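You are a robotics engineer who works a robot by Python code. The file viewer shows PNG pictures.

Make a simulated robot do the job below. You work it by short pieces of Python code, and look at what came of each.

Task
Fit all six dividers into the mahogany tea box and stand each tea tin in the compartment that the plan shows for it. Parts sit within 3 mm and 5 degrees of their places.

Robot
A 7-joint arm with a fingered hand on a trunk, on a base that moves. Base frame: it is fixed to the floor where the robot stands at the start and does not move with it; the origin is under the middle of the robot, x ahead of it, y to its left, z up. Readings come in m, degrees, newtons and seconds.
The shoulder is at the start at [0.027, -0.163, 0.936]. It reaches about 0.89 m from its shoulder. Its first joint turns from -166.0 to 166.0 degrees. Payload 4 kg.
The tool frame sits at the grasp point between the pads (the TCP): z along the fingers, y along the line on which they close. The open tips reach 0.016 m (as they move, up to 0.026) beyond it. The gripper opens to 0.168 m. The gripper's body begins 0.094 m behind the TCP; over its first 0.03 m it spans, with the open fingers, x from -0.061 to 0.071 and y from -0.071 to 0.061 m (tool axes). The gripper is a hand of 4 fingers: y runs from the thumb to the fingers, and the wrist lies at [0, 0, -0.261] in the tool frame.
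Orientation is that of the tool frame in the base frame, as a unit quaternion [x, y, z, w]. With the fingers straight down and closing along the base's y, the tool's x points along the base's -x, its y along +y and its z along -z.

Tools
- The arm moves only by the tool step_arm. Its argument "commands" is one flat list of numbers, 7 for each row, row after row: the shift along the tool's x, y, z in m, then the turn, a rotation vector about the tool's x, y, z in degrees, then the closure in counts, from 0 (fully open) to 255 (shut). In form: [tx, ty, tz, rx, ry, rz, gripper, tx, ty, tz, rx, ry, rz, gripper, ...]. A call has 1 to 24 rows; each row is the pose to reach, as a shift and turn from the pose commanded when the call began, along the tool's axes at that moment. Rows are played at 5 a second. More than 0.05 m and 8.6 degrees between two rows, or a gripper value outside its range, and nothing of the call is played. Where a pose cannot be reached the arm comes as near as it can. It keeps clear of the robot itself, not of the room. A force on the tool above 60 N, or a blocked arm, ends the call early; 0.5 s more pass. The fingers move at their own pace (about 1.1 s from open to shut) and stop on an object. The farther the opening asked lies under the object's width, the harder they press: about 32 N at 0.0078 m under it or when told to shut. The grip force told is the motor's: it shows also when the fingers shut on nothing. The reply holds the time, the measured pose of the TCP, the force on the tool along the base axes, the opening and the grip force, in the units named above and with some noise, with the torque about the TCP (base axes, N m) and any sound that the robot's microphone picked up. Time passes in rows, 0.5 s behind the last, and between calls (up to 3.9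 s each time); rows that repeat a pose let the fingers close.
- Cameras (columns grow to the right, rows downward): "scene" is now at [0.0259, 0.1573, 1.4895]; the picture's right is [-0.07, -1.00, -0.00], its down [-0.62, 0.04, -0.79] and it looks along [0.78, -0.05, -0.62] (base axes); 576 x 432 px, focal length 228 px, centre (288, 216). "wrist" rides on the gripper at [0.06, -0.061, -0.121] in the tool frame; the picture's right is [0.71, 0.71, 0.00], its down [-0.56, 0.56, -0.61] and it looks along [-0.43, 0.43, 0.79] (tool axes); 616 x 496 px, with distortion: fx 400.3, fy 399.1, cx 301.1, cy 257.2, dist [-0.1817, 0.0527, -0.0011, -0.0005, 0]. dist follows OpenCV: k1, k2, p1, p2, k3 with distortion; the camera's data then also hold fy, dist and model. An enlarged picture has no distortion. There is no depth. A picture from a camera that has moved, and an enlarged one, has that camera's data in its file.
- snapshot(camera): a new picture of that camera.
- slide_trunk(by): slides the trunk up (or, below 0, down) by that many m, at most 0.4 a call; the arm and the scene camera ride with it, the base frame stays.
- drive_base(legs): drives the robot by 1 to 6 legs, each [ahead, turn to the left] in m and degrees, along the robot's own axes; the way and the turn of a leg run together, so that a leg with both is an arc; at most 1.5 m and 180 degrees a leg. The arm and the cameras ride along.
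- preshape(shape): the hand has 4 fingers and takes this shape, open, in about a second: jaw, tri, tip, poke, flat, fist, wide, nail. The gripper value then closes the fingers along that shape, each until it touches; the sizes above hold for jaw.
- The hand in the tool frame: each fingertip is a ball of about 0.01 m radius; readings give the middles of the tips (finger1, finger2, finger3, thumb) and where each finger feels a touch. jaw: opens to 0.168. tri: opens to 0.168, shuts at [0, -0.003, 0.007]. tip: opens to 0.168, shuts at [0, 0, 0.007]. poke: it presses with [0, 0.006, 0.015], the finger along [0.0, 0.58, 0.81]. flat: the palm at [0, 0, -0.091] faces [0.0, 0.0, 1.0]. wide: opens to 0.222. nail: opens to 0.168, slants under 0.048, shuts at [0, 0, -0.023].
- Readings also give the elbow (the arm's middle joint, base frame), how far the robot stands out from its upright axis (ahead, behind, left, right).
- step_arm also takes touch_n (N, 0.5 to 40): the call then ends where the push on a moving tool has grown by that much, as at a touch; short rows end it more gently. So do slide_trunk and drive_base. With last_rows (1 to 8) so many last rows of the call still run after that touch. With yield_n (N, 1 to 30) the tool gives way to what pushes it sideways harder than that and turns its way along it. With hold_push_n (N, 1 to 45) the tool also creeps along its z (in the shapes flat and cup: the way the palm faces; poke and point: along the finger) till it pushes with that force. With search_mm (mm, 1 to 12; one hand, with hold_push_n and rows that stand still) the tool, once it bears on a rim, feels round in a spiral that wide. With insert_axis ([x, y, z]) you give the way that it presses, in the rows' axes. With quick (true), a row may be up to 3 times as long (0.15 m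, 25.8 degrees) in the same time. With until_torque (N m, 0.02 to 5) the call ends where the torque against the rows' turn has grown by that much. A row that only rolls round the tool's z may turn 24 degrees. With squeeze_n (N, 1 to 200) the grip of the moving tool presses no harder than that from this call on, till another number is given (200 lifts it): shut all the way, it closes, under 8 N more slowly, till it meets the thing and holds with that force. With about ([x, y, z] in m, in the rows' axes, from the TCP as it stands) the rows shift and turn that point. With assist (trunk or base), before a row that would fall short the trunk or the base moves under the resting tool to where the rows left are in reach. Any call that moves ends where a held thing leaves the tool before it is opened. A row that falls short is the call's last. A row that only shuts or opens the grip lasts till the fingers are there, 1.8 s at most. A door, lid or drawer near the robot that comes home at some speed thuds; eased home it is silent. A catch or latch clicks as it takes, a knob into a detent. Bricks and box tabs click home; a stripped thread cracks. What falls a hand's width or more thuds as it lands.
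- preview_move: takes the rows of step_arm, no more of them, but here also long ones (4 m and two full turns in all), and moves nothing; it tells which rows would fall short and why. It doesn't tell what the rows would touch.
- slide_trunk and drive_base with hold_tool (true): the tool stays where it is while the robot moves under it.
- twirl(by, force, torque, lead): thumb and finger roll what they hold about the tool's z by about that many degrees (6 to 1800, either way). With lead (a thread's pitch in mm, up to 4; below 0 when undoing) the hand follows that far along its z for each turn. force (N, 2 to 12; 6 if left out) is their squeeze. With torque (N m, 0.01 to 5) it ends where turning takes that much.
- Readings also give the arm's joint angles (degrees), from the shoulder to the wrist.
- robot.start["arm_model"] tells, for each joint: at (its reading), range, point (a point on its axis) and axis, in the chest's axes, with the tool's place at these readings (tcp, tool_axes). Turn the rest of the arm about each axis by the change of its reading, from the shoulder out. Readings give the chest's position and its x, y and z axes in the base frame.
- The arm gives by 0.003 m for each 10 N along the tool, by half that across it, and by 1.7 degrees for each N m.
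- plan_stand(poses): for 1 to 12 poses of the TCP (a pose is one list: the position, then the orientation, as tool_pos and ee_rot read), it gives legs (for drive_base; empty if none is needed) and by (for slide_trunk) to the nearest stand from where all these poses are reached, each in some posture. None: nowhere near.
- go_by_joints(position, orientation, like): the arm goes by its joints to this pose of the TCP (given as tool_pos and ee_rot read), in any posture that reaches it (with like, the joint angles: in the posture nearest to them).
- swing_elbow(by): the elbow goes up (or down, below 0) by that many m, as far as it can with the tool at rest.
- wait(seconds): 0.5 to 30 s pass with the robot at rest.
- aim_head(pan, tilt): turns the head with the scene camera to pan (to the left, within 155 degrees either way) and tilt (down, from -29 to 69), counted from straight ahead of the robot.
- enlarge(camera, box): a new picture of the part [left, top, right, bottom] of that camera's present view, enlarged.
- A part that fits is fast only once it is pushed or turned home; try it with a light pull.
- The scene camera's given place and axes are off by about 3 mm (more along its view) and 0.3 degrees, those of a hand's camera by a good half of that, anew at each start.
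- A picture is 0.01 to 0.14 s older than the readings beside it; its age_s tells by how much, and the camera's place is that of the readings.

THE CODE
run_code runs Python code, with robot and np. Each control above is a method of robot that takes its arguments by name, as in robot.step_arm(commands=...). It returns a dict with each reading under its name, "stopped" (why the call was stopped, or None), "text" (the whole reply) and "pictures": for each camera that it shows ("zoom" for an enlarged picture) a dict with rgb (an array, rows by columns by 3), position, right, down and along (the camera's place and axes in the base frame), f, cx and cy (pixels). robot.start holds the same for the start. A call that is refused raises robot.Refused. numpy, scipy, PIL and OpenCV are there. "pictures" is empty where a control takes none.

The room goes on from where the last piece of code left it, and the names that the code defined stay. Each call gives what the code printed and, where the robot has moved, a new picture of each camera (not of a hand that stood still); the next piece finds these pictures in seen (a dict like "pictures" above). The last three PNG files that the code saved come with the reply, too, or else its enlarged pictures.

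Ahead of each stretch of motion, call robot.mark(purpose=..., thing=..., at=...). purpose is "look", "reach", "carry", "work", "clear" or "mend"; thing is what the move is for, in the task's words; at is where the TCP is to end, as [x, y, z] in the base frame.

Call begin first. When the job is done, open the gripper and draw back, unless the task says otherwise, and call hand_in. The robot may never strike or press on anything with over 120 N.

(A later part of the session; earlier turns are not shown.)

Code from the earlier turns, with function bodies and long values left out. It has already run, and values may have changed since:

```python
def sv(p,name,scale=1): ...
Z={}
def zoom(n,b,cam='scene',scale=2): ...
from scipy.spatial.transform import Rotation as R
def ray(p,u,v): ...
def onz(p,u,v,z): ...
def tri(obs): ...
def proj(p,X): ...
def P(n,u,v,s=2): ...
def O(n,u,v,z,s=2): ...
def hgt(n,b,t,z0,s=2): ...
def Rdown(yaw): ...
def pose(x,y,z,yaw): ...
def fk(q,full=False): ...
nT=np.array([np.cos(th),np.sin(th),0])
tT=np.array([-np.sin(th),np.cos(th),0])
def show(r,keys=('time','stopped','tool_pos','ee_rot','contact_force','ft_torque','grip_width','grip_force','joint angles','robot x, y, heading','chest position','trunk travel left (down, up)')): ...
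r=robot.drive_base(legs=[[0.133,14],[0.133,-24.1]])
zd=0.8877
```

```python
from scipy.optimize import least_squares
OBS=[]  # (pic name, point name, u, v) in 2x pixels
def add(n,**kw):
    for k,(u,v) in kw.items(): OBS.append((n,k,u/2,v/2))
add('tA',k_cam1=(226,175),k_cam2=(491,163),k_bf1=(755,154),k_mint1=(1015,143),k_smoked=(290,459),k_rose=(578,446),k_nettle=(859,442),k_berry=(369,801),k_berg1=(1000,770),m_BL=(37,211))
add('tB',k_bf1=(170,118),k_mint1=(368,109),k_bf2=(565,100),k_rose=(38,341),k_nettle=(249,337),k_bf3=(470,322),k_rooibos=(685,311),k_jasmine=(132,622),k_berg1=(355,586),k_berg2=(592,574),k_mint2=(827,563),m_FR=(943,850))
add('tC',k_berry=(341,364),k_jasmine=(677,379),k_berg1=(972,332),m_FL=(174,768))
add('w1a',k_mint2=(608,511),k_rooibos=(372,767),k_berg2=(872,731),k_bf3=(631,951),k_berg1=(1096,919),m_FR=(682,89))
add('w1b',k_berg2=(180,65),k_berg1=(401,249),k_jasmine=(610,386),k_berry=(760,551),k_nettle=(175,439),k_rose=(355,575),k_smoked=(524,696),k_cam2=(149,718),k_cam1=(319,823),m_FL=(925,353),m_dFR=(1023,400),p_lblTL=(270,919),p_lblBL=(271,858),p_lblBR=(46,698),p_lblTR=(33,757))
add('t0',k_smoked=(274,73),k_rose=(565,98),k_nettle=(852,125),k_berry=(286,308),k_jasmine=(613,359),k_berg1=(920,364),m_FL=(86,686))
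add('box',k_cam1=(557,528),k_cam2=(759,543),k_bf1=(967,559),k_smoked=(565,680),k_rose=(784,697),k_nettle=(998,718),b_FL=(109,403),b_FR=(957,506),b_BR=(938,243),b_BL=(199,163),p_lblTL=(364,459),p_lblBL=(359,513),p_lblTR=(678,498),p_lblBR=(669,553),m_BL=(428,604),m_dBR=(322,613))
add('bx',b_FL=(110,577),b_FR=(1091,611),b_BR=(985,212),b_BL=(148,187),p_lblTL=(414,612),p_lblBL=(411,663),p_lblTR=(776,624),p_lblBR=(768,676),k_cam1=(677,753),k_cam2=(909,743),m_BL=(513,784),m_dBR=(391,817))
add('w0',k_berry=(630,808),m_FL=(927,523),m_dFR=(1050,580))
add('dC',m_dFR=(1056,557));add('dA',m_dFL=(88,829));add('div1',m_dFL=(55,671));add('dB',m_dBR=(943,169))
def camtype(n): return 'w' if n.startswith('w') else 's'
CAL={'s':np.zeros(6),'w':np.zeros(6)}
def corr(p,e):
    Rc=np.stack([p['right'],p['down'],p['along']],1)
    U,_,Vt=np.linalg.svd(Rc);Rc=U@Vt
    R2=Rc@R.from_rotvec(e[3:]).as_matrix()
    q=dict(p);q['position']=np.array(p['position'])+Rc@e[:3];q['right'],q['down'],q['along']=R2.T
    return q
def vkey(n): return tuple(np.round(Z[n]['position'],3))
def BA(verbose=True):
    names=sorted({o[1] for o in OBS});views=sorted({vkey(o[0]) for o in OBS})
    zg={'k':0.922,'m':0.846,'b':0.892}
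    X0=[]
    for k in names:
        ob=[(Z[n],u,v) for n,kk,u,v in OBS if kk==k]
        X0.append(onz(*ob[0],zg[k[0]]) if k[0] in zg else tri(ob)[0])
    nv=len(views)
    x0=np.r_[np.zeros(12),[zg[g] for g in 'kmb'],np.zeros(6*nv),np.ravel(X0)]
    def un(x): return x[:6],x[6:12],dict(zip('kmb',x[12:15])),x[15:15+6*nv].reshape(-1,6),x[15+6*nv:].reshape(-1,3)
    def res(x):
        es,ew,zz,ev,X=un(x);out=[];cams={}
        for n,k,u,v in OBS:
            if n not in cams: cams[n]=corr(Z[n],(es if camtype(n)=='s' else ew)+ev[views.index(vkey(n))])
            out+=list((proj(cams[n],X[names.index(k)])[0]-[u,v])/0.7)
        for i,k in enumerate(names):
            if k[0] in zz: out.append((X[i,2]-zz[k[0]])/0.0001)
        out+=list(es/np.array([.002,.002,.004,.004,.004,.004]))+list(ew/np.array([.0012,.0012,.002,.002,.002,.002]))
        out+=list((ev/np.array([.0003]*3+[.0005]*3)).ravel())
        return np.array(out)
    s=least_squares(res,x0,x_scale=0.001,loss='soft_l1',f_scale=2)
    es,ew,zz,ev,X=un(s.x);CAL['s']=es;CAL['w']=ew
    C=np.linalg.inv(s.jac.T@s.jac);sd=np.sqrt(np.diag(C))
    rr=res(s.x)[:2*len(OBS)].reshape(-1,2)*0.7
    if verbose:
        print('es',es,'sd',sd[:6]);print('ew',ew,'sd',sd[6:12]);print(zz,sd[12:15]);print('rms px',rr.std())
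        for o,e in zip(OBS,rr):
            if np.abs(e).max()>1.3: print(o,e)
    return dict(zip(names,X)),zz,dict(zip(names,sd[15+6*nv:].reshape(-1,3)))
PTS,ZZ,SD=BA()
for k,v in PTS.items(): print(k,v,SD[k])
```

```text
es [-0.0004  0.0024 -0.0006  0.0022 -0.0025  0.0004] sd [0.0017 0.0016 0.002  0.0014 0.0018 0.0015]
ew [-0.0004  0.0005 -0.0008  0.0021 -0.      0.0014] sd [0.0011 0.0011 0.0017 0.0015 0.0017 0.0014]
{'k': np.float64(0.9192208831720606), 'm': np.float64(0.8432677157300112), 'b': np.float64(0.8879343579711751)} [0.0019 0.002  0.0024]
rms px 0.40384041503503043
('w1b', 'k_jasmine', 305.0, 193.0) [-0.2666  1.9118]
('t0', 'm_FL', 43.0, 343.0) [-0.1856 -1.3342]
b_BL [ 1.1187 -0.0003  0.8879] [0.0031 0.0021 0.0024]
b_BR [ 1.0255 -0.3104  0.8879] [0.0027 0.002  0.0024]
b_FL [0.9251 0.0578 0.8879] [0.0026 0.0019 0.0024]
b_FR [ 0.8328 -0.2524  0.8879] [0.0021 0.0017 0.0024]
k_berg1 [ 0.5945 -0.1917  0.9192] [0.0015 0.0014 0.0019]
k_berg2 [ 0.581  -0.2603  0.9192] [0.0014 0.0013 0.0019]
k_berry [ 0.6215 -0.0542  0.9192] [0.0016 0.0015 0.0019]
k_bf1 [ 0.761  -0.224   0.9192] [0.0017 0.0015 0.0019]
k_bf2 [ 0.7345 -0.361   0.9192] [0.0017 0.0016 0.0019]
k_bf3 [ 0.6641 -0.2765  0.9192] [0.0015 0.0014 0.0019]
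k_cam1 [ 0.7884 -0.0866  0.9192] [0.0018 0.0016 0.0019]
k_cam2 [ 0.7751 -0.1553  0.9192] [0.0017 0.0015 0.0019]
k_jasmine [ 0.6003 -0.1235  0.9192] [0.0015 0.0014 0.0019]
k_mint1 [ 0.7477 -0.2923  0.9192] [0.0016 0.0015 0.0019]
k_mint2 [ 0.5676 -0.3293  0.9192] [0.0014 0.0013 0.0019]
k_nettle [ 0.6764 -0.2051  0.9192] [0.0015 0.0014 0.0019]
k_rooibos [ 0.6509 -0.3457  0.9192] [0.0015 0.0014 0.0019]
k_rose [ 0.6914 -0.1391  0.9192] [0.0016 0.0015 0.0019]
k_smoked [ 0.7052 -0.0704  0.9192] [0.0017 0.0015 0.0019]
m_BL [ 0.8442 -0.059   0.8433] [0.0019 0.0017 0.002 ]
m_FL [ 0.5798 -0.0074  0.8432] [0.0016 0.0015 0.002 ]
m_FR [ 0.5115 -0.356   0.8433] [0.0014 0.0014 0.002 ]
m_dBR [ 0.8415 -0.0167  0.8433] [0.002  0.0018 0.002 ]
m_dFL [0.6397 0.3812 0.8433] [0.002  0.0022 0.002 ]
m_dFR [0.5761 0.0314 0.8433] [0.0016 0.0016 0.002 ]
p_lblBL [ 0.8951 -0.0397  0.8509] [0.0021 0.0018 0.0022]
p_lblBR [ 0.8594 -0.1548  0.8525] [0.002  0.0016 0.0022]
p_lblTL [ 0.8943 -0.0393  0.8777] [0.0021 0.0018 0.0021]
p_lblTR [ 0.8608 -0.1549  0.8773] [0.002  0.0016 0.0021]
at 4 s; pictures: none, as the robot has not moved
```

```python
from scipy.spatial.transform import Slerp
from scipy.ndimage import gaussian_filter1d
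def C(n): return corr(Z[n],CAL[camtype(n)])
def OC(n,u,v,z,s=2): return onz(C(n),u/s,v/s,z)
LAST=r
def cur(rr=None):
    rr=rr or LAST
    return np.array(rr['tool_pos'],float),R.from_quat(rr['ee_rot'])
def cnt(wd): return float(np.clip(255*(1-wd/0.168),0,255))
GRIP=0.0
def plan_rows(wps,v=0.04,wv=7.5,blend=0.03,ease=(2,2.5),start=None):
    # wps: list of (pos,rot,grip[,speed]); returns absolute rows
    p0,R0=start or cur()
    Ps=[p0]+[np.array(w[0],float) for w in wps];Rs=[R0]+[w[1] for w in wps];Gs=[GRIP]+[w[2] for w in wps]
    T=[0]
    for i,w in enumerate(wps):
        vv=w[3] if len(w)>3 else v
        T.append(T[-1]+max(np.linalg.norm(Ps[i+1]-Ps[i])/vv,np.degrees((Rs[i+1]*Rs[i].inv()).magnitude())/wv,1e-3))
    T=np.array(T);dt=0.05
    sig=blend/v if blend else 0
    n=int(np.ceil(T[-1]+4*0.5+ (2*sig)))
    # pad in time and smooth: eases in/out and rounds corners
    pad=1.0+sig
    tt=np.arange(-pad-4,T[-1]+pad+4,dt);tc=np.clip(tt,0,T[-1])
    Pp=np.stack([np.interp(tc,T,np.array(Ps)[:,k]) for k in range(3)],1)
    Q=Slerp(T,R.concatenate(Rs))(tc).as_quat()
    for i in range(1,len(Q)):
        if Q[i]@Q[i-1]<0: Q[i]*=-1
    G=np.interp(tc,T,Gs)
    s=max(sig*0.6,0.4)/dt
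    Pp=gaussian_filter1d(Pp,s,axis=0,mode='nearest');Q=gaussian_filter1d(Q,s,axis=0,mode='nearest')
    a=max(sig*0.6,0.4)*1.2
    n=max(1,int(np.ceil(T[-1]+2*a)))
    ts=np.linspace(-a,T[-1]+a,n+1)[1:]
    rows=[]
    for t in ts:
        i=int(round((t-tt[0])/dt));rows.append((Pp[i],R.from_quat(Q[i]),G[i]))
    rows[-1]=(Ps[-1],Rs[-1],Gs[-1])
    return rows
def rel(rows,base=None):
    p0,R0=base or cur();out=[]
    for p_,R_,g in rows: out+=list(R0.inv().apply(p_-p0))+list((R0.inv()*R_).as_rotvec(degrees=True))+[float(round(g))]
    return [float(x) for x in out]
def play(rows,quiet=False,**kw):
    global LAST,GRIP
    assert len(rows)<=24,len(rows)
    LAST=robot.step_arm(commands=rel(rows),**kw);GRIP=rows[-1][2]
    if not quiet: st(rows[-1])
    return LAST
def st(row=None):
    r=LAST;p_,R_=cur()
    s=f"t={r['time']} stop={r['stopped']} p={p_} F={r['contact_force']} T={r['ft_torque']} w={r['grip_width']} gf={r['grip_force']} q={r['joint angles']} chest z={r['chest position'][2]}"
    if row is not None: s+=f" err mm={(p_-row[0])*1000} deg={(R_*row[1].inv()).as_rotvec(degrees=True)}"
    print(s)
    extra=[l for l in r['text'].split('\n') if l.split(':')[0] not in ('time','tool_pos','ee_rot','contact_force','ft_torque','grip_width','grip_force','shape','joint angles','elbow','trunk travel left (down, up)','robot x, y, heading','stands out','chest position','chest axes','head pan, tilt')]
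    print('   ',' | '.join(extra))
def prev(rows): 
    t=robot.preview_move(commands=rel(rows))['text'];print(len(rows),'rows:',t);return t
zd=ZZ['m']+0.0417
DV={}
for n,(im,a,im2,b) in dict(L1=('dA',(153,711),'dC',(950,454)),S1=('dA',(424,599),'dC',(648,351)),L2=('dA',(275,440),'dB',(1002,696)),S2=('dB',(276,434),'dB',(937,425)),S3=('dB',(253,137),'dB',(851,107)),S4=('dA',(73,722),'dA',(255,28))).items():
    A=OC(im,*a,zd);B=OC(im2,*b,zd);DV[n]=((A+B)/2,np.degrees(np.arctan2(*(B-A)[1::-1])));print(n,DV[n],np.linalg.norm(A-B),'n',A@nT,B@nT,'t',A@tT,B@tT)
bc=sum(PTS['b_'+k] for k in('FL','FR','BL','BR'))/4;print(bc)
c,a=DV['L2']
rows=plan_rows([(c+[0,0,0.085],Rdown(a+135),cnt(0.07))]);prev(rows)
for z in (0.89,0.95):
  for dx in (-0.0305,0.0305):
    prev([(np.r_[bc[:2]+dx*np.array([0.958,-0.287]),z],Rdown(28.3),0)])
```

```text
L1 (array([0.6146, 0.2056, 0.885 ]), np.float64(-100.93726683343459)) 0.3077130003470061 n 0.5721012998697819 0.5670678344180603 t 0.4630801967920072 0.15540836706412509
S1 (array([0.6378, 0.2029, 0.885 ]), np.float64(-100.24249238862271)) 0.18615495939491447 n 0.593228918868928 0.5924410593376007 t 0.403666726433328 0.21751343426614356
L2 (array([0.676 , 0.1791, 0.885 ]), np.float64(-100.13949009542314)) 0.3081017368556735 n 0.6349991829757385 0.6342490911088613 t 0.44784430766894434 0.13974348388608931
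S2 (array([0.7491, 0.1118, 0.885 ]), np.float64(-103.15226143771322)) 0.18597490376483186 n 0.7234378149099329 0.7132111312445869 t 0.33307468625424935 0.14738117594344877
S3 (array([0.8579, 0.1071, 0.885 ]), np.float64(-100.48578239244023)) 0.18633930027364928 n 0.8271060572606258 0.8255261980221882 t 0.3476007578116286 0.1612681549981114
S4 (array([0.7368, 0.3574, 0.885 ]), np.float64(-10.834400309373502)) 0.18512212361825744 n 0.570966405828791 0.7560688992662074 t 0.48122770917791374 0.478531864934527
[ 0.9755 -0.1263  0.8879]
15 rows: would fall short: row 4, 5, 6, 7, 8, 9, 10, 11, 12, 13, 14, 15 (row 4: the arm would meet the robot's body; short by 0.037 m and 3.0 degrees; another posture of the arm reaches the last pose; with assist the robot looks for a place from which the rows are in reach)
fingertips at the last pose, as now bent (base frame): [[0.599, 0.125, 0.963], [0.622, 0.255, 0.963], [0.752, 0.232, 0.963], [0.729, 0.102, 0.963]]
1 rows: every row is in reach
fingertips at the last pose, as now bent (base frame): [[0.864, -0.162, 0.883], [0.902, -0.036, 0.883], [1.028, -0.074, 0.883], [0.99, -0.2, 0.882]]
1 rows: every row is in reach
fingertips at the last pose, as now bent (base frame): [[0.922, -0.18, 0.883], [0.96, -0.054, 0.883], [1.086, -0.091, 0.883], [1.048, -0.217, 0.882]]
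1 rows: every row is in reach
fingertips at the last pose, as now bent (base frame): [[0.864, -0.162, 0.943], [0.902, -0.036, 0.943], [1.028, -0.074, 0.943], [0.99, -0.2, 0.942]]
1 rows: every row is in reach
fingertips at the last pose, as now bent (base frame): [[0.923, -0.18, 0.943], [0.96, -0.054, 0.943], [1.086, -0.091, 0.943], [1.049, -0.217, 0.942]]
at 4 s; pictures: scene, wrist
```

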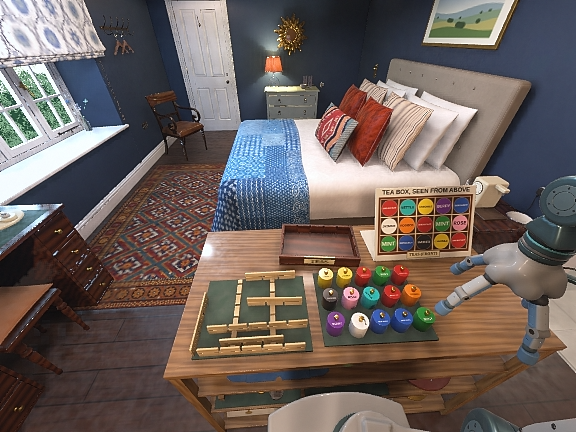

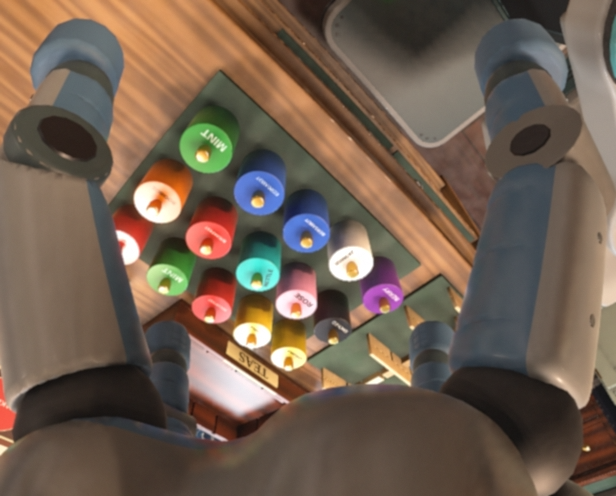

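```python
for via in ([0.62,-0.2,1.1],[0.70,-0.15,1.08],[0.76,-0.1,1.06]):
    rows=plan_rows([(via,Rdown(10),cnt(0.13)),(c+[0,0,0.085],Rdown(a+135),cnt(0.07))],blend=0.06);print(via);prev(rows)
```

```text
[0.62, -0.2, 1.1]
17 rows: every row is in reach
fingertips at the last pose, as now bent (base frame): [[0.599, 0.125, 0.963], [0.622, 0.255, 0.963], [0.752, 0.232, 0.963], [0.729, 0.102, 0.963]]
[0.7, -0.15, 1.08]
18 rows: every row is in reach
fingertips at the last pose, as now bent (base frame): [[0.599, 0.125, 0.963], [0.622, 0.255, 0.963], [0.752, 0.232, 0.963], [0.729, 0.102, 0.963]]
[0.76, -0.1, 1.06]
19 rows: every row is in reach
fingertips at the last pose, as now bent (base frame): [[0.599, 0.125, 0.963], [0.622, 0.255, 0.963], [0.752, 0.232, 0.963], [0.729, 0.102, 0.963]]
at 4 s; pictures: scene, wrist
```

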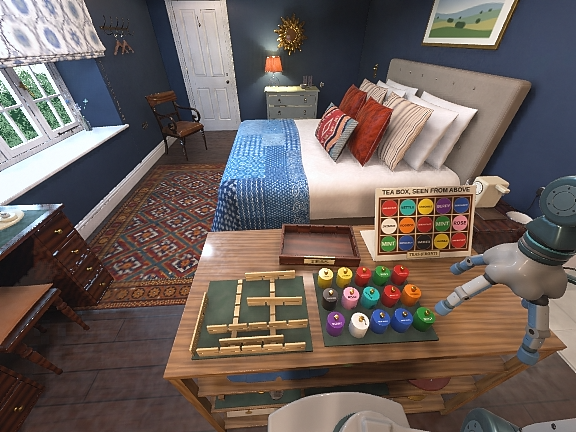

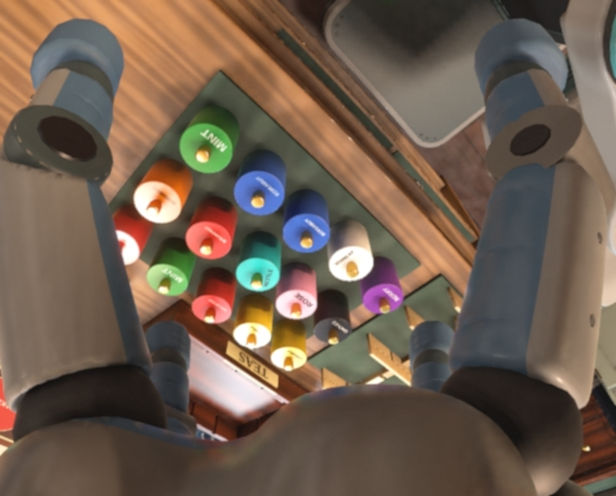

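```python
robot.mark(purpose='reach',thing='long divider',at=[0.676,0.179,0.89])
rows=plan_rows([([0.72,-0.16,1.085],Rdown(-10),0)],v=0.045)
play(rows)
zoom('w2a',[120,230,400,430],cam='wrist');zoom('w2b',[200,60,480,290],cam='wrist')
```

```text
t=6.5 stop=None p=[ 0.7197 -0.1612  1.0842] F=[-0.1, -0.6, 0.5] T=[0.02, -0.01, -0.01] w=0.168 gf=0.0 q=[40.8, -43.4, -5.9, 108.0, 0.6, 78.1, -88.0] chest z=1.1058 err mm=[-0.3 -1.2 -0.8] deg=[-0.0942  0.2383 -0.2125]
    fingertips: [[0.092, -0.0001, 0.0068], [0.0004, 0.0937, 0.0065], [-0.0929, -0.0003, 0.0066], [-0.0002, -0.0933, 0.0065]] | joints allow a turn about the tool's z of: [290.0, -90.0]
at 6 s; pictures: scene, wrist, w2a.png, w2b.png
```

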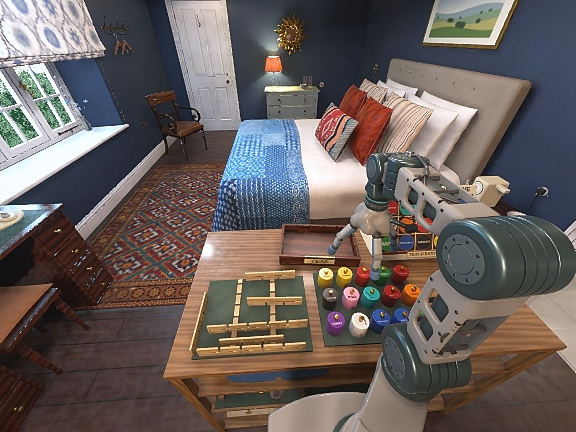

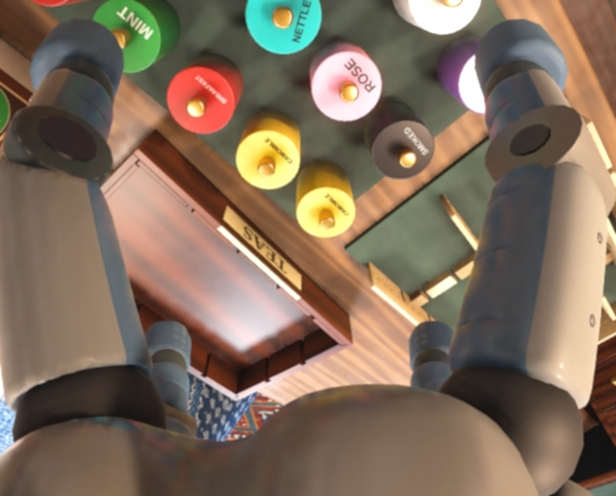

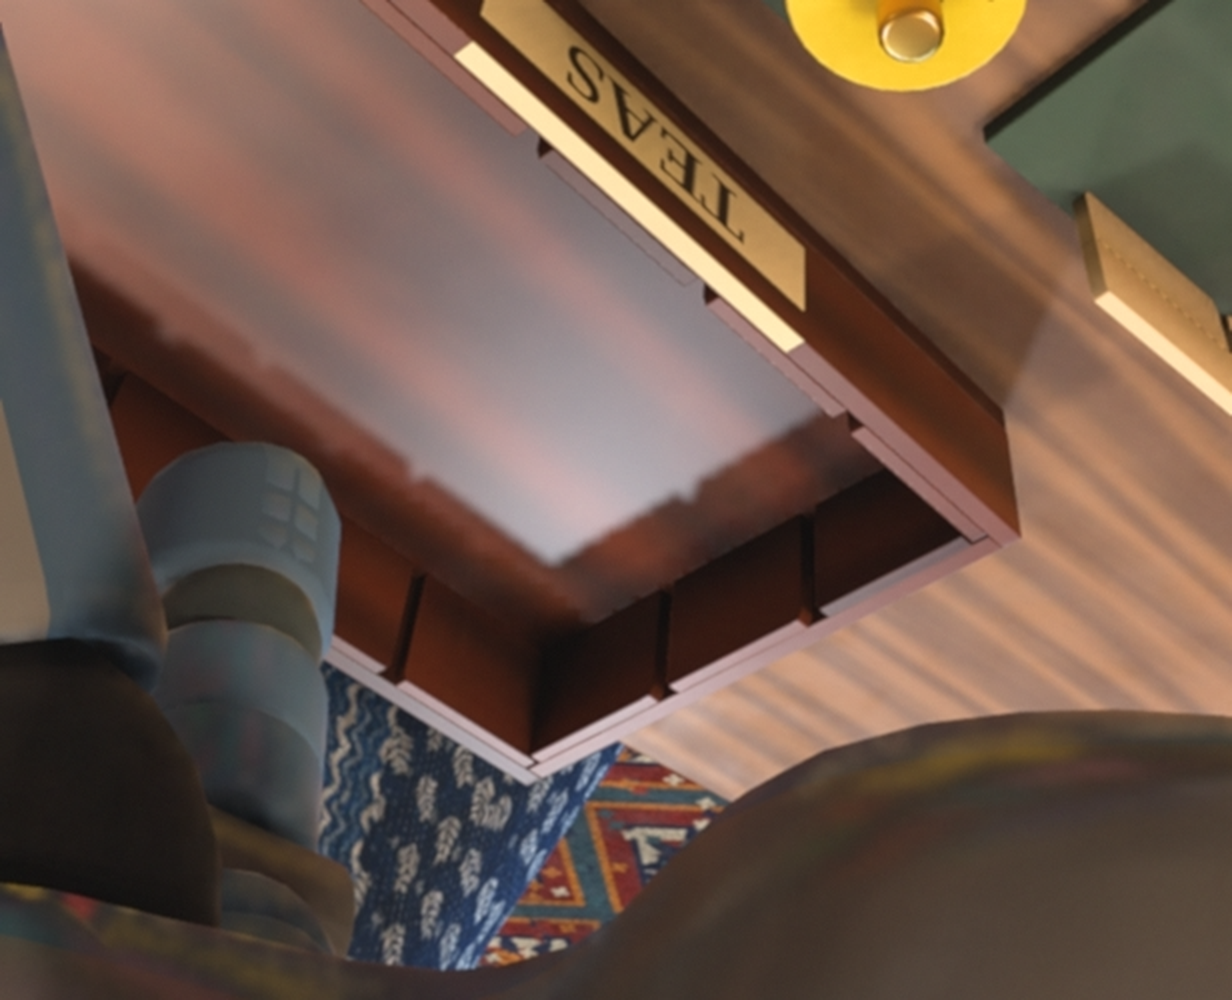

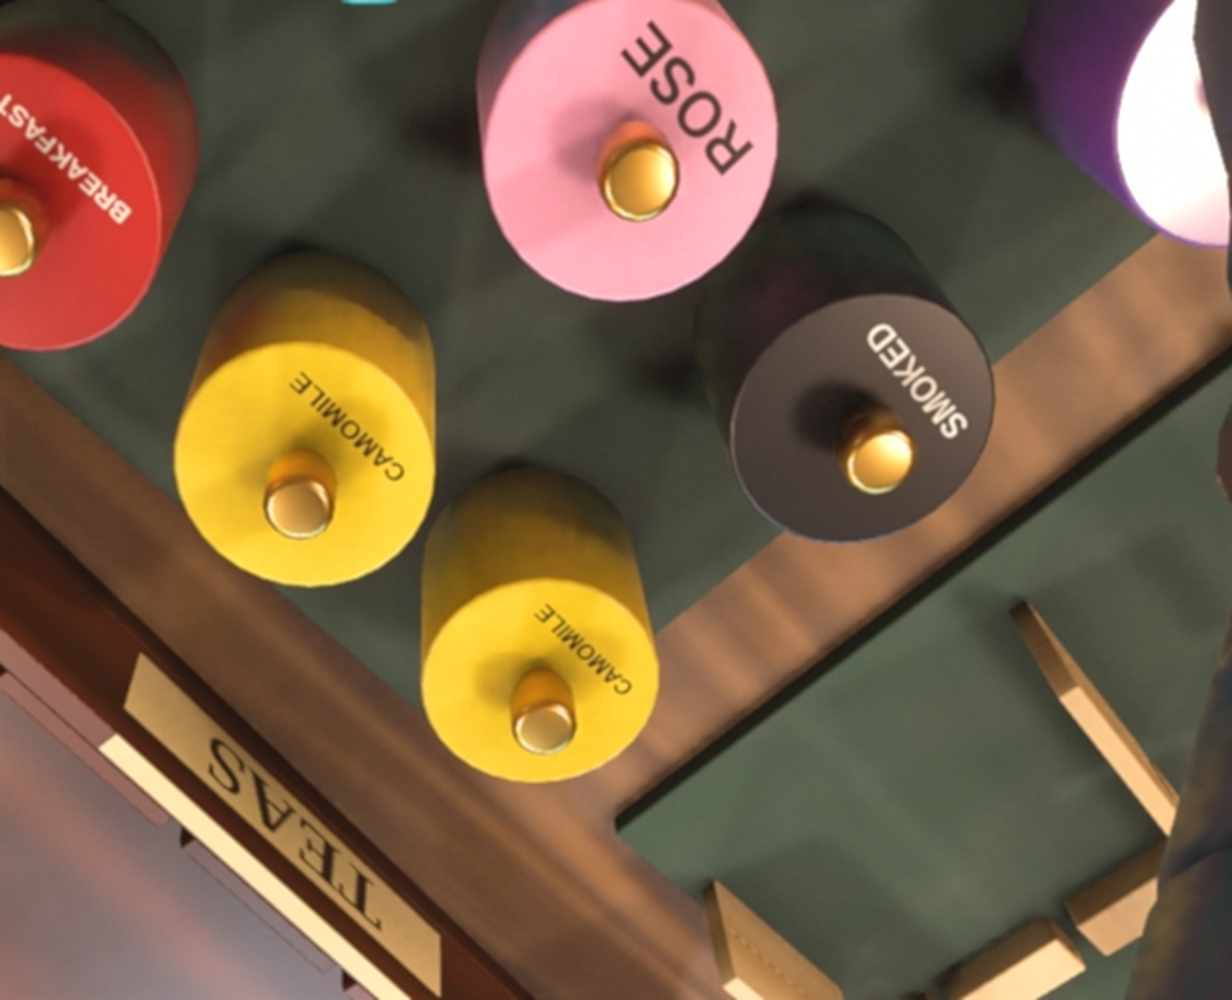

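```python
zoom('w2c',[90,70,290,240],cam='wrist');zoom('w2d',[200,290,360,420],cam='wrist')
print(Z['w2a']['position'],Z['w2c']['position'],Z['w2a']['along'],Z['w2c']['along'])
r=robot.snapshot(camera='wrist');print(r['text']);print(r['pictures']['wrist']['position'])
```

```text
[ 0.6478 -0.2082  1.2056] [ 0.6478 -0.2082  1.2056] [ 0.5027  0.3488 -0.7909] [ 0.5027  0.3488 -0.7909]
taken
[ 0.6478 -0.2082  1.2056]
at 6 s; pictures: w2c.png, w2d.png
```

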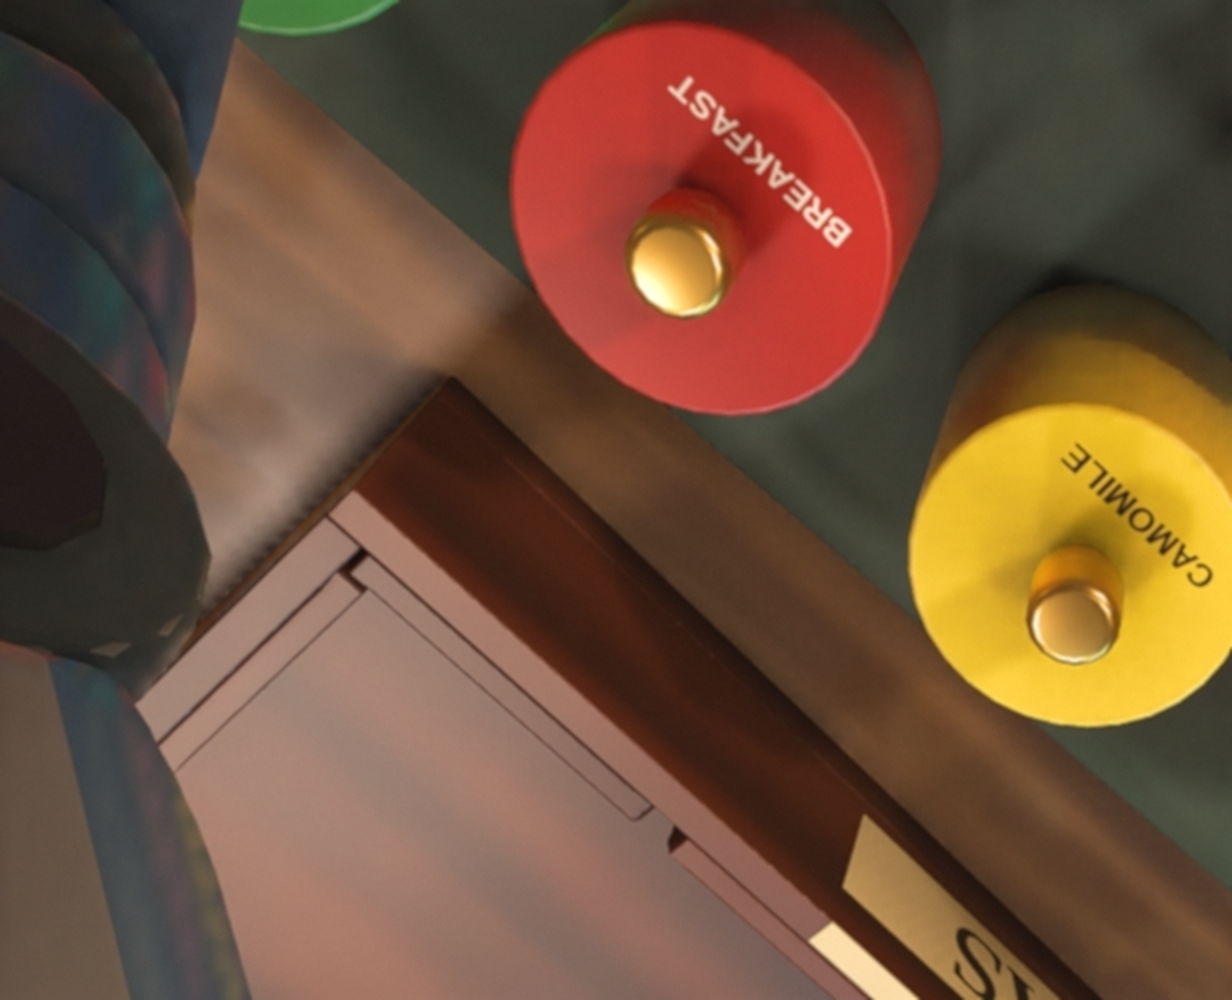

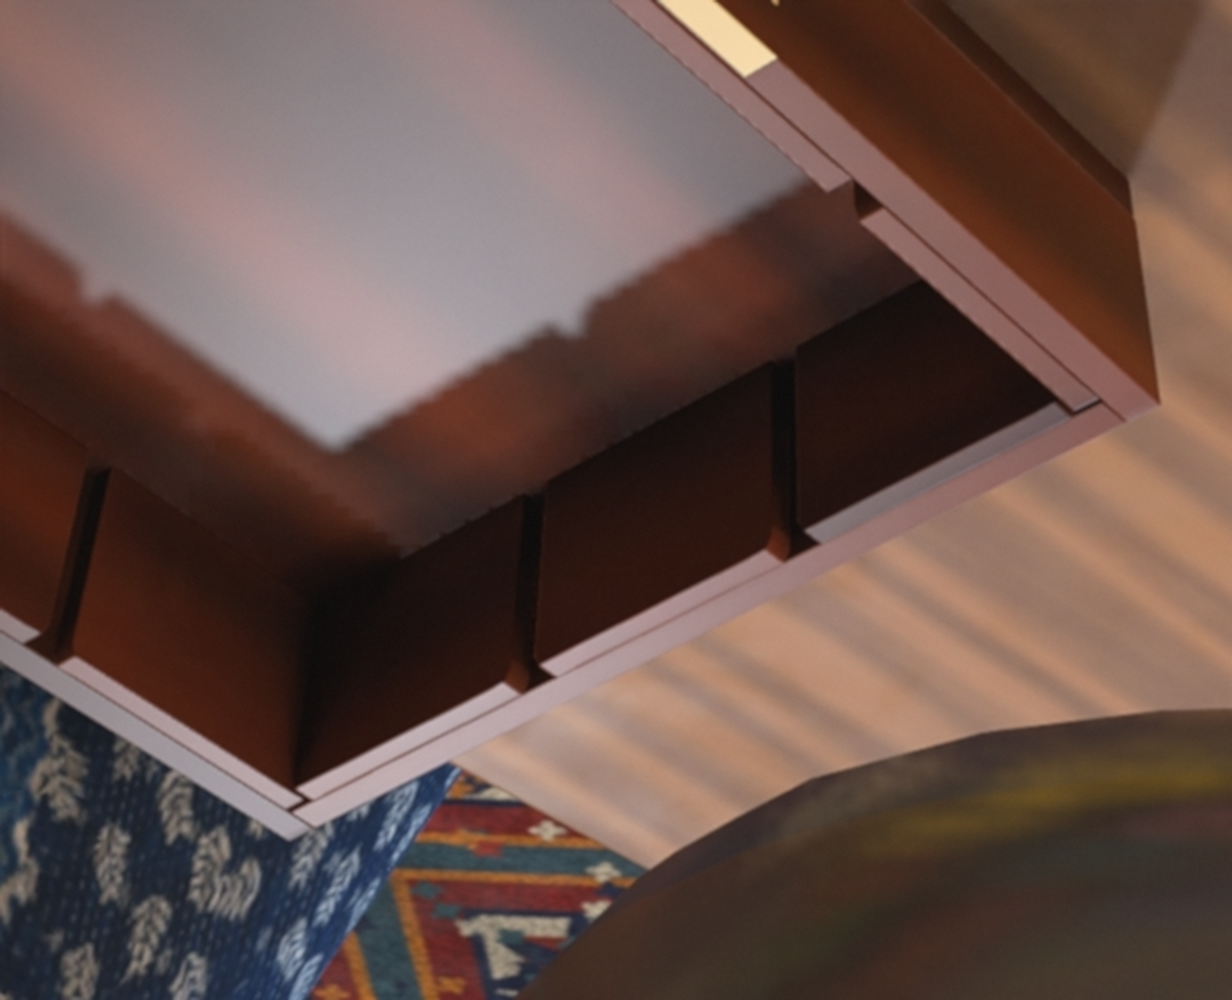

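```python
add('w2a',b_FL=(1020,537),b_BL=(528,785),p_lblTL=(805,311),p_lblBL=(805,249),k_cam1=(912,36),m_dBR=(985,139),b_sLF=(804,341),b_sLB=(786,352),b_sRF=(472,41),b_sRB=(454,56),p_FLb=(1003,412))
add('w2b',k_cam1=(544,728),k_cam2=(298,508),k_rose=(640,180),k_smoked=(878,457),m_dBR=(616,830),p_lblBR=(140,653),p_lblTR=(124,707),p_lblBL=(440,936),p_lblTL=(440,996),b_sRF=(116,734),b_sRB=(99,749))
add('w2c',k_bf1=(676,267),k_cam2=(1073,623),b_FR=(355,490),p_lblBR=(864,815),p_lblTR=(842,887),b_sRF=(832,922),b_sRB=(809,940),p_FRb=(451,377))
add('w2d',b_FL=(1160,402),b_BL=(290,842),b_sLF=(777,59),b_sLB=(745,77),p_FLb=(1129,179))
add('bx',b_sLB=(416,575),b_sRB=(779,587),b_sLF=(415,588),b_sRF=(780,600),p_FLb=(113,679),p_FRb=(1063,709))
add('box',b_sLB=(369,427),b_sRB=(683,465),b_sLF=(366,435),b_sRF=(682,474),p_FLb=(107,511))
OBS=[o for o in OBS if not(o[0]=='w1b' and o[1]=='k_jasmine')]
PTS,ZZ,SD=BA()
for k,v in PTS.items(): 
    if k[0] in 'bp': print(k,v,SD[k])
B_=[PTS['b_'+k] for k in('FL','FR','BR','BL')]
for i in range(4):
    d=B_[(i+1)%4]-B_[i];print(np.linalg.norm(d),np.degrees(np.arctan2(d[1],d[0])))
print(sum(B_)/4)
```

```text
es [ 0.0014  0.0032 -0.0027  0.0035 -0.0062 -0.0005] sd [0.0015 0.0016 0.0018 0.0012 0.0015 0.0012]
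ew [-0.0002  0.0009 -0.0002  0.0005  0.0016  0.0002] sd [0.0011 0.0011 0.0017 0.0012 0.0015 0.0012]
{'k': np.float64(0.9209286245623332), 'm': np.float64(0.8450564174144989), 'b': np.float64(0.8906295069638518)} [0.0017 0.0018 0.0018]
rms px 0.42206051832256575
('w1b', 'm_dFR', 511.5, 200.0) [ 1.4019 -0.4197]
('t0', 'm_FL', 43.0, 343.0) [-0.0681 -1.5607]
('box', 'b_BL', 99.5, 81.5) [-1.7957 -0.7757]
('w0', 'k_berry', 315.0, 404.0) [-0.297   1.4002]
('w2b', 'k_smoked', 439.0, 228.5) [0.0103 1.7003]
b_BL [1.1169 0.0031 0.8906] [0.0019 0.0016 0.0018]
b_BR [ 1.0242 -0.3071  0.8906] [0.0018 0.0016 0.0018]
b_FL [0.9228 0.0595 0.8906] [0.0016 0.0016 0.0018]
b_FR [ 0.8313 -0.2499  0.8906] [0.0015 0.0013 0.0018]
b_sLB [ 0.9    -0.0391  0.8906] [0.0016 0.0014 0.0018]
b_sLF [ 0.8943 -0.0373  0.8906] [0.0016 0.0014 0.0018]
b_sRB [ 0.8658 -0.1543  0.8906] [0.0015 0.0013 0.0018]
b_sRF [ 0.86   -0.1528  0.8906] [0.0015 0.0013 0.0018]
p_FLb [0.9237 0.0601 0.8384] [0.0017 0.0016 0.0019]
p_FRb [ 0.8313 -0.2502  0.8404] [0.0017 0.0014 0.0024]
p_lblBL [ 0.8938 -0.0374  0.8532] [0.0016 0.0015 0.0019]
p_lblBR [ 0.8593 -0.1527  0.854 ] [0.0016 0.0014 0.0019]
p_lblTL [ 0.8936 -0.0374  0.8792] [0.0016 0.0014 0.0019]
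p_lblTR [ 0.8599 -0.1528  0.8792] [0.0015 0.0014 0.0019]
0.3226725515263985 -106.4778070131887
0.20118933290134605 -16.501046295930927
0.323755440570548 73.35706097728318
0.20212488742285856 163.80564532148907
[ 0.9738 -0.1236  0.8906]
at 6 s; pictures: none, as the robot has not moved
```

```python
def dividers():
    zd=ZZ['m']+0.0417
    for n,(im,a,im2,b) in dict(L1=('dA',(153,711),'dC',(950,454)),S1=('dA',(424,599),'dC',(648,351)),L2=('dA',(275,440),'dB',(1002,696)),S2=('dB',(276,434),'dB',(937,425)),S3=('dB',(253,137),'dB',(851,107)),S4=('dA',(73,722),'dA',(255,28))).items():
        A=OC(im,*a,zd);B=OC(im2,*b,zd);DV[n]=((A+B)/2,np.degrees(np.arctan2(*(B-A)[1::-1])));print(n,DV[n],np.linalg.norm(A-B))
dividers()
c,a=DV['L2']
rows=plan_rows([(c+[0.004,-0.06,0.09],Rdown(a+130),cnt(0.05)),(c+[0,0,0.04],Rdown(a+135),cnt(0.032))],v=0.04)
prev(rows)
play(rows)
```

```text
L1 (array([0.6129, 0.2063, 0.8868]), np.float64(-100.7716601020224)) 0.30751833990408295
S1 (array([0.636 , 0.2036, 0.8868]), np.float64(-100.07931212705768)) 0.1860454521010439
L2 (array([0.6743, 0.18  , 0.8868]), np.float64(-99.98113025268432)) 0.30792579836920264
S2 (array([0.7477, 0.113 , 0.8868]), np.float64(-103.00611881682487)) 0.18587010920673777
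S3 (array([0.8566, 0.1086, 0.8868]), np.float64(-100.35011794362195)) 0.18627862276621274
S4 (array([0.7346, 0.3584, 0.8868]), np.float64(-10.60419993014581)) 0.18521360005480578
11 rows: every row is in reach
fingertips at the last pose, as now bent (base frame): [[0.597, 0.127, 0.92], [0.62, 0.257, 0.921], [0.749, 0.234, 0.921], [0.727, 0.105, 0.921]]
t=9.1 stop=None p=[0.6731 0.1807 0.9277] F=[0.5, -0.3, -1.1] T=[0.04, 0.0, -0.06] w=0.0353 gf=3.7 q=[6.5, -65.7, 5.4, 128.8, 0.1, 45.7, -76.5] chest z=1.1058 err mm=[-1.2489  0.6703  0.9436] deg=[0.     0.     0.2566]
    fingertips: [[0.0187, 0.0003, 0.0014], [0.0004, 0.0182, 0.0008], [-0.0177, 0.0004, 0.0025], [-0.0002, -0.0186, 0.0029]] | joints allow a turn about the tool's z of: [260.0, -90.0]
at 9 s; pictures: scene, wrist
```

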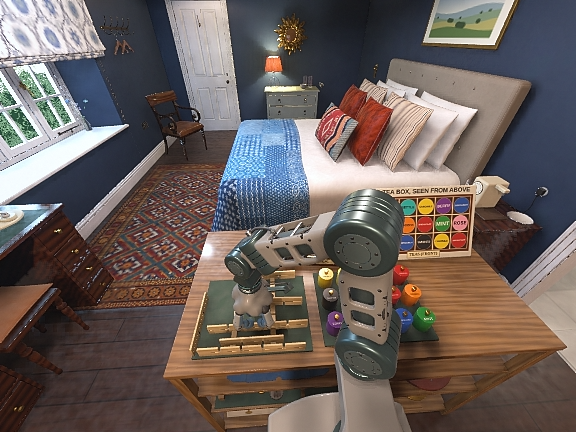

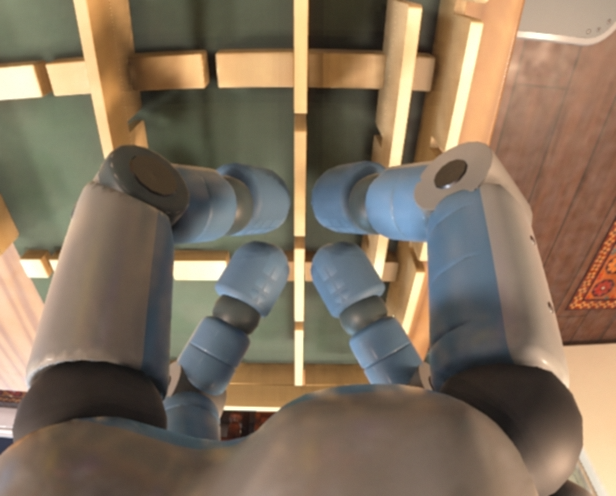

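```python
LAST=robot.wait(seconds=0.5);st()
zoom('w3a',[170,110,430,340],cam='wrist');zoom('w3b',[200,0,500,160],cam='wrist');zoom('s3',[205,262,301,350])
print(Z['w3a']['position'])
```

```text
t=9.6 stop=None p=[0.673  0.1811 0.9279] F=[-0.3, 1.1, 0.3] T=[-0.01, 0.02, -0.02] w=0.0317 gf=0.0 q=[6.6, -65.7, 5.4, 128.9, 0.1, 45.6, -76.4] chest z=1.1058
    mean force: [-0.29, 0.08, 0.12] | fingertips: [[0.024, 0.0002, 0.0064], [-0.0001, 0.0242, 0.0058], [-0.0238, 0.0, 0.0071], [0.0003, -0.025, 0.0052]]
[0.6578 0.0968 1.0488]
at 10 s; pictures: scene, wrist, w3a.png, w3b.png, s3.png
```

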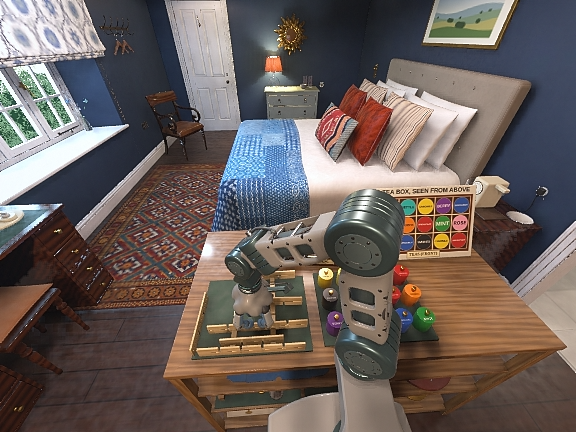

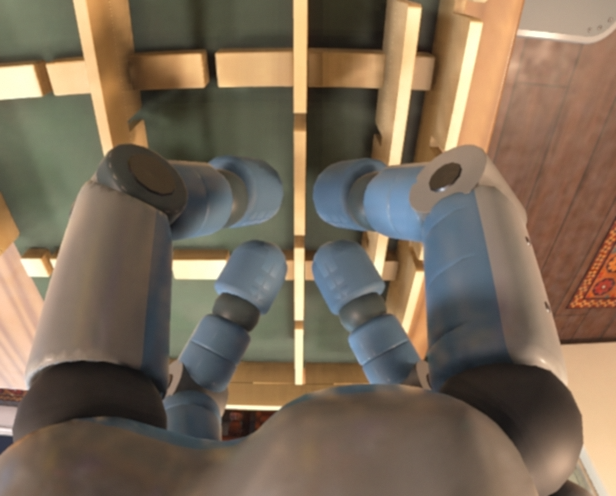

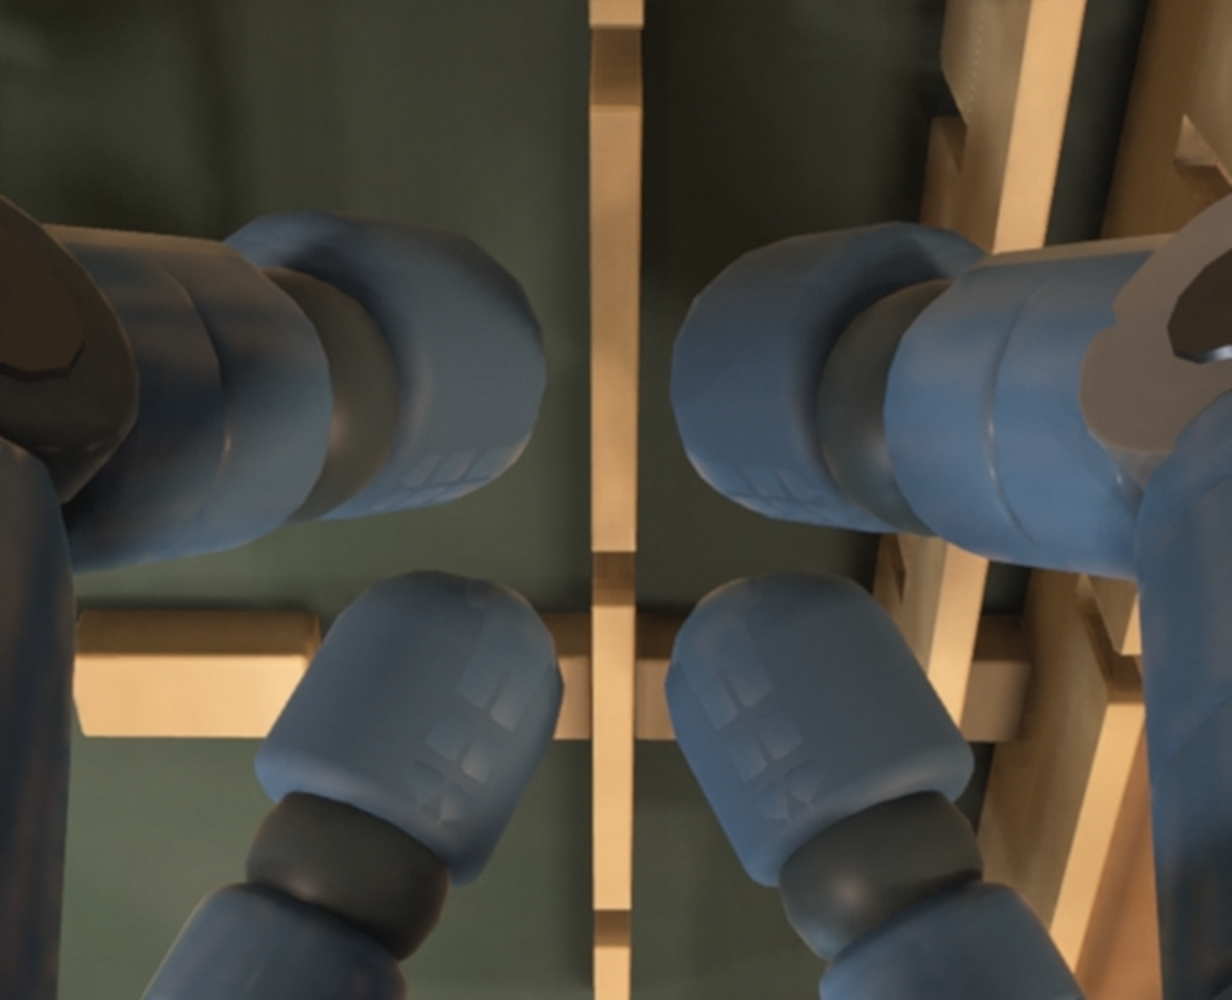

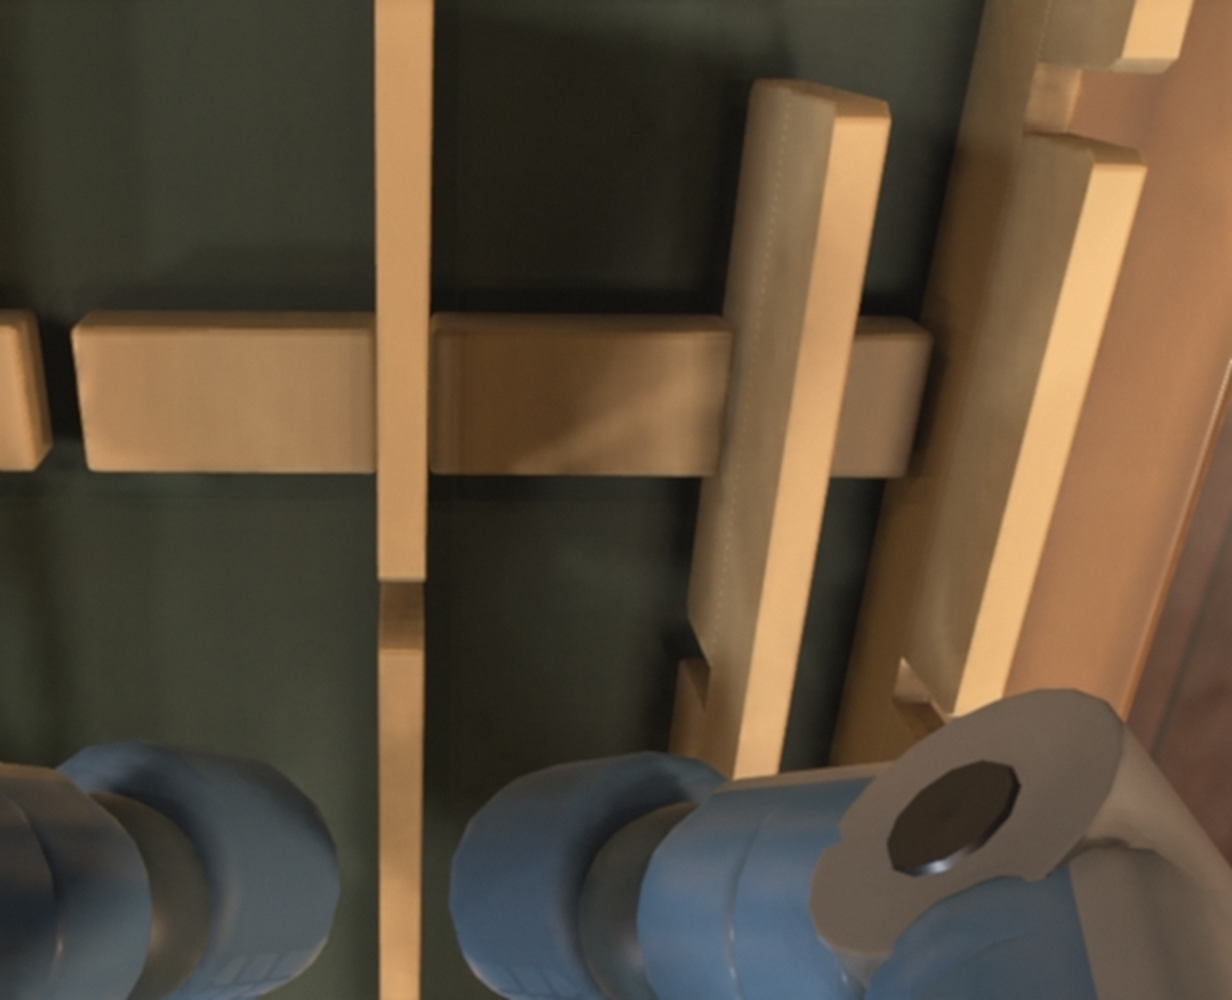

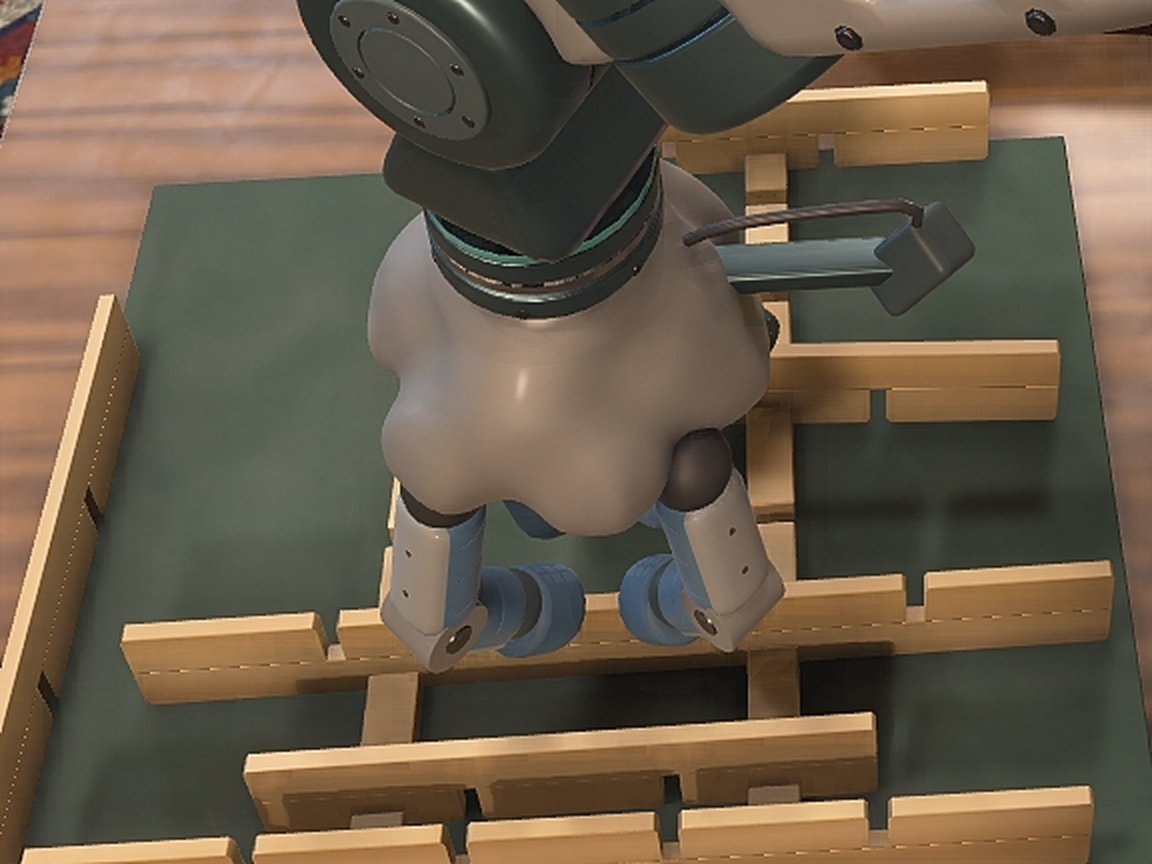

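```python
add('w3b',p_L2b=(402,580),p_S1r=(862,122),p_L1b=(1118,167))
add('w3a',p_L2b=(617,26),p_L2c=(613,551),p_L2d=(612,910))
add('dB',p_L2b=(540,726),p_L2c=(300,742),p_L2d=(58,757))
add('dC',p_L2b=(452,171),p_L2c=(178,189),p_S1r=(647,351),p_L1b=(636,471))
add('div1',p_L2b=(790,473),p_L2c=(603,459),p_L2d=(418,445),p_S1r=(907,575),p_L1b=(886,632))
PTS,ZZ,SD=BA()
for k,v in PTS.items(): 
    if k[:3] in ('p_L','p_S'): print(k,v,SD[k])
dividers()
def toolpose(p):
    # tool pose from the (nominal) wrist camera pose
    Rc=np.stack([p['right'],p['down'],p['along']],1);U,_,Vt=np.linalg.svd(Rc);Rc=U@Vt
    Rt=Rc@RC_T.T
    return np.array(p['position'])-Rt@PC_T,R.from_matrix(Rt)
p0,R0=cur(robot.start)
est=[]
for pic,rr in [(robot.start['pictures']['wrist'],robot.start),(seen['wrist'],LAST)]:
    p0,R0=cur(rr);Rc=np.stack([pic['right'],pic['down'],pic['along']],1)
    print(R0.inv().apply(pic['position']-p0),(R0.as_matrix().T@Rc).T)
```

```text
es [ 0.0007  0.0042 -0.0047  0.0034 -0.006  -0.0015] sd [0.0011 0.0015 0.0013 0.0011 0.0013 0.0009]
ew [ 0.0007  0.0003 -0.0016  0.0014  0.0027 -0.0003] sd [0.0008 0.001  0.0015 0.001  0.0013 0.0011]
{'k': np.float64(0.9207890565243838), 'm': np.float64(0.8448825689792654), 'b': np.float64(0.8904535626996604)} [0.0017 0.0018 0.0018]
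rms px 0.40362510672015706
('t0', 'm_FL', 43.0, 343.0) [-0.1078 -1.5789]
('box', 'b_BL', 99.5, 81.5) [-1.8352 -0.8205]
('w0', 'k_berry', 315.0, 404.0) [-0.1844  1.319 ]
('w2b', 'k_smoked', 439.0, 228.5) [-0.049  1.777]
p_L1b [0.594  0.1209 0.8882] [0.0007 0.0008 0.0017]
p_L2b [0.6659 0.1469 0.888 ] [0.0008 0.0008 0.0017]
p_L2c [0.6767 0.2072 0.8876] [0.0008 0.0009 0.0017]
p_L2d [0.6873 0.2675 0.8878] [0.0008 0.0009 0.0017]
p_S1r [0.6175 0.1133 0.8881] [0.0007 0.0008 0.0017]
L1 (array([0.6108, 0.2071, 0.8866]), np.float64(-100.72247685837813)) 0.30767258643875267
S1 (array([0.6339, 0.2045, 0.8866]), np.float64(-100.02844977259903)) 0.18613753007020586
L2 (array([0.6723, 0.1809, 0.8866]), np.float64(-99.92726843784477)) 0.3080868987693646
S2 (array([0.7457, 0.1139, 0.8866]), np.float64(-102.9459584843091)) 0.18598140277488043
S3 (array([0.8546, 0.1095, 0.8866]), np.float64(-100.28245137316881)) 0.1863812761395372
S4 (array([0.7324, 0.3593, 0.8866]), np.float64(-10.580605607931838)) 0.18525946401044235
[ 0.0613 -0.0602 -0.1205] [[ 0.7084  0.7058 -0.0011]
 [-0.5586  0.5598 -0.6121]
 [-0.4313  0.4342  0.7909]]
[ 0.0608 -0.0599 -0.1211] [[ 0.7062  0.7079  0.    ]
 [-0.5591  0.5578 -0.6135]
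 [-0.4342  0.4333  0.7898]]
at 10 s; pictures: none, as the robot has not moved
```

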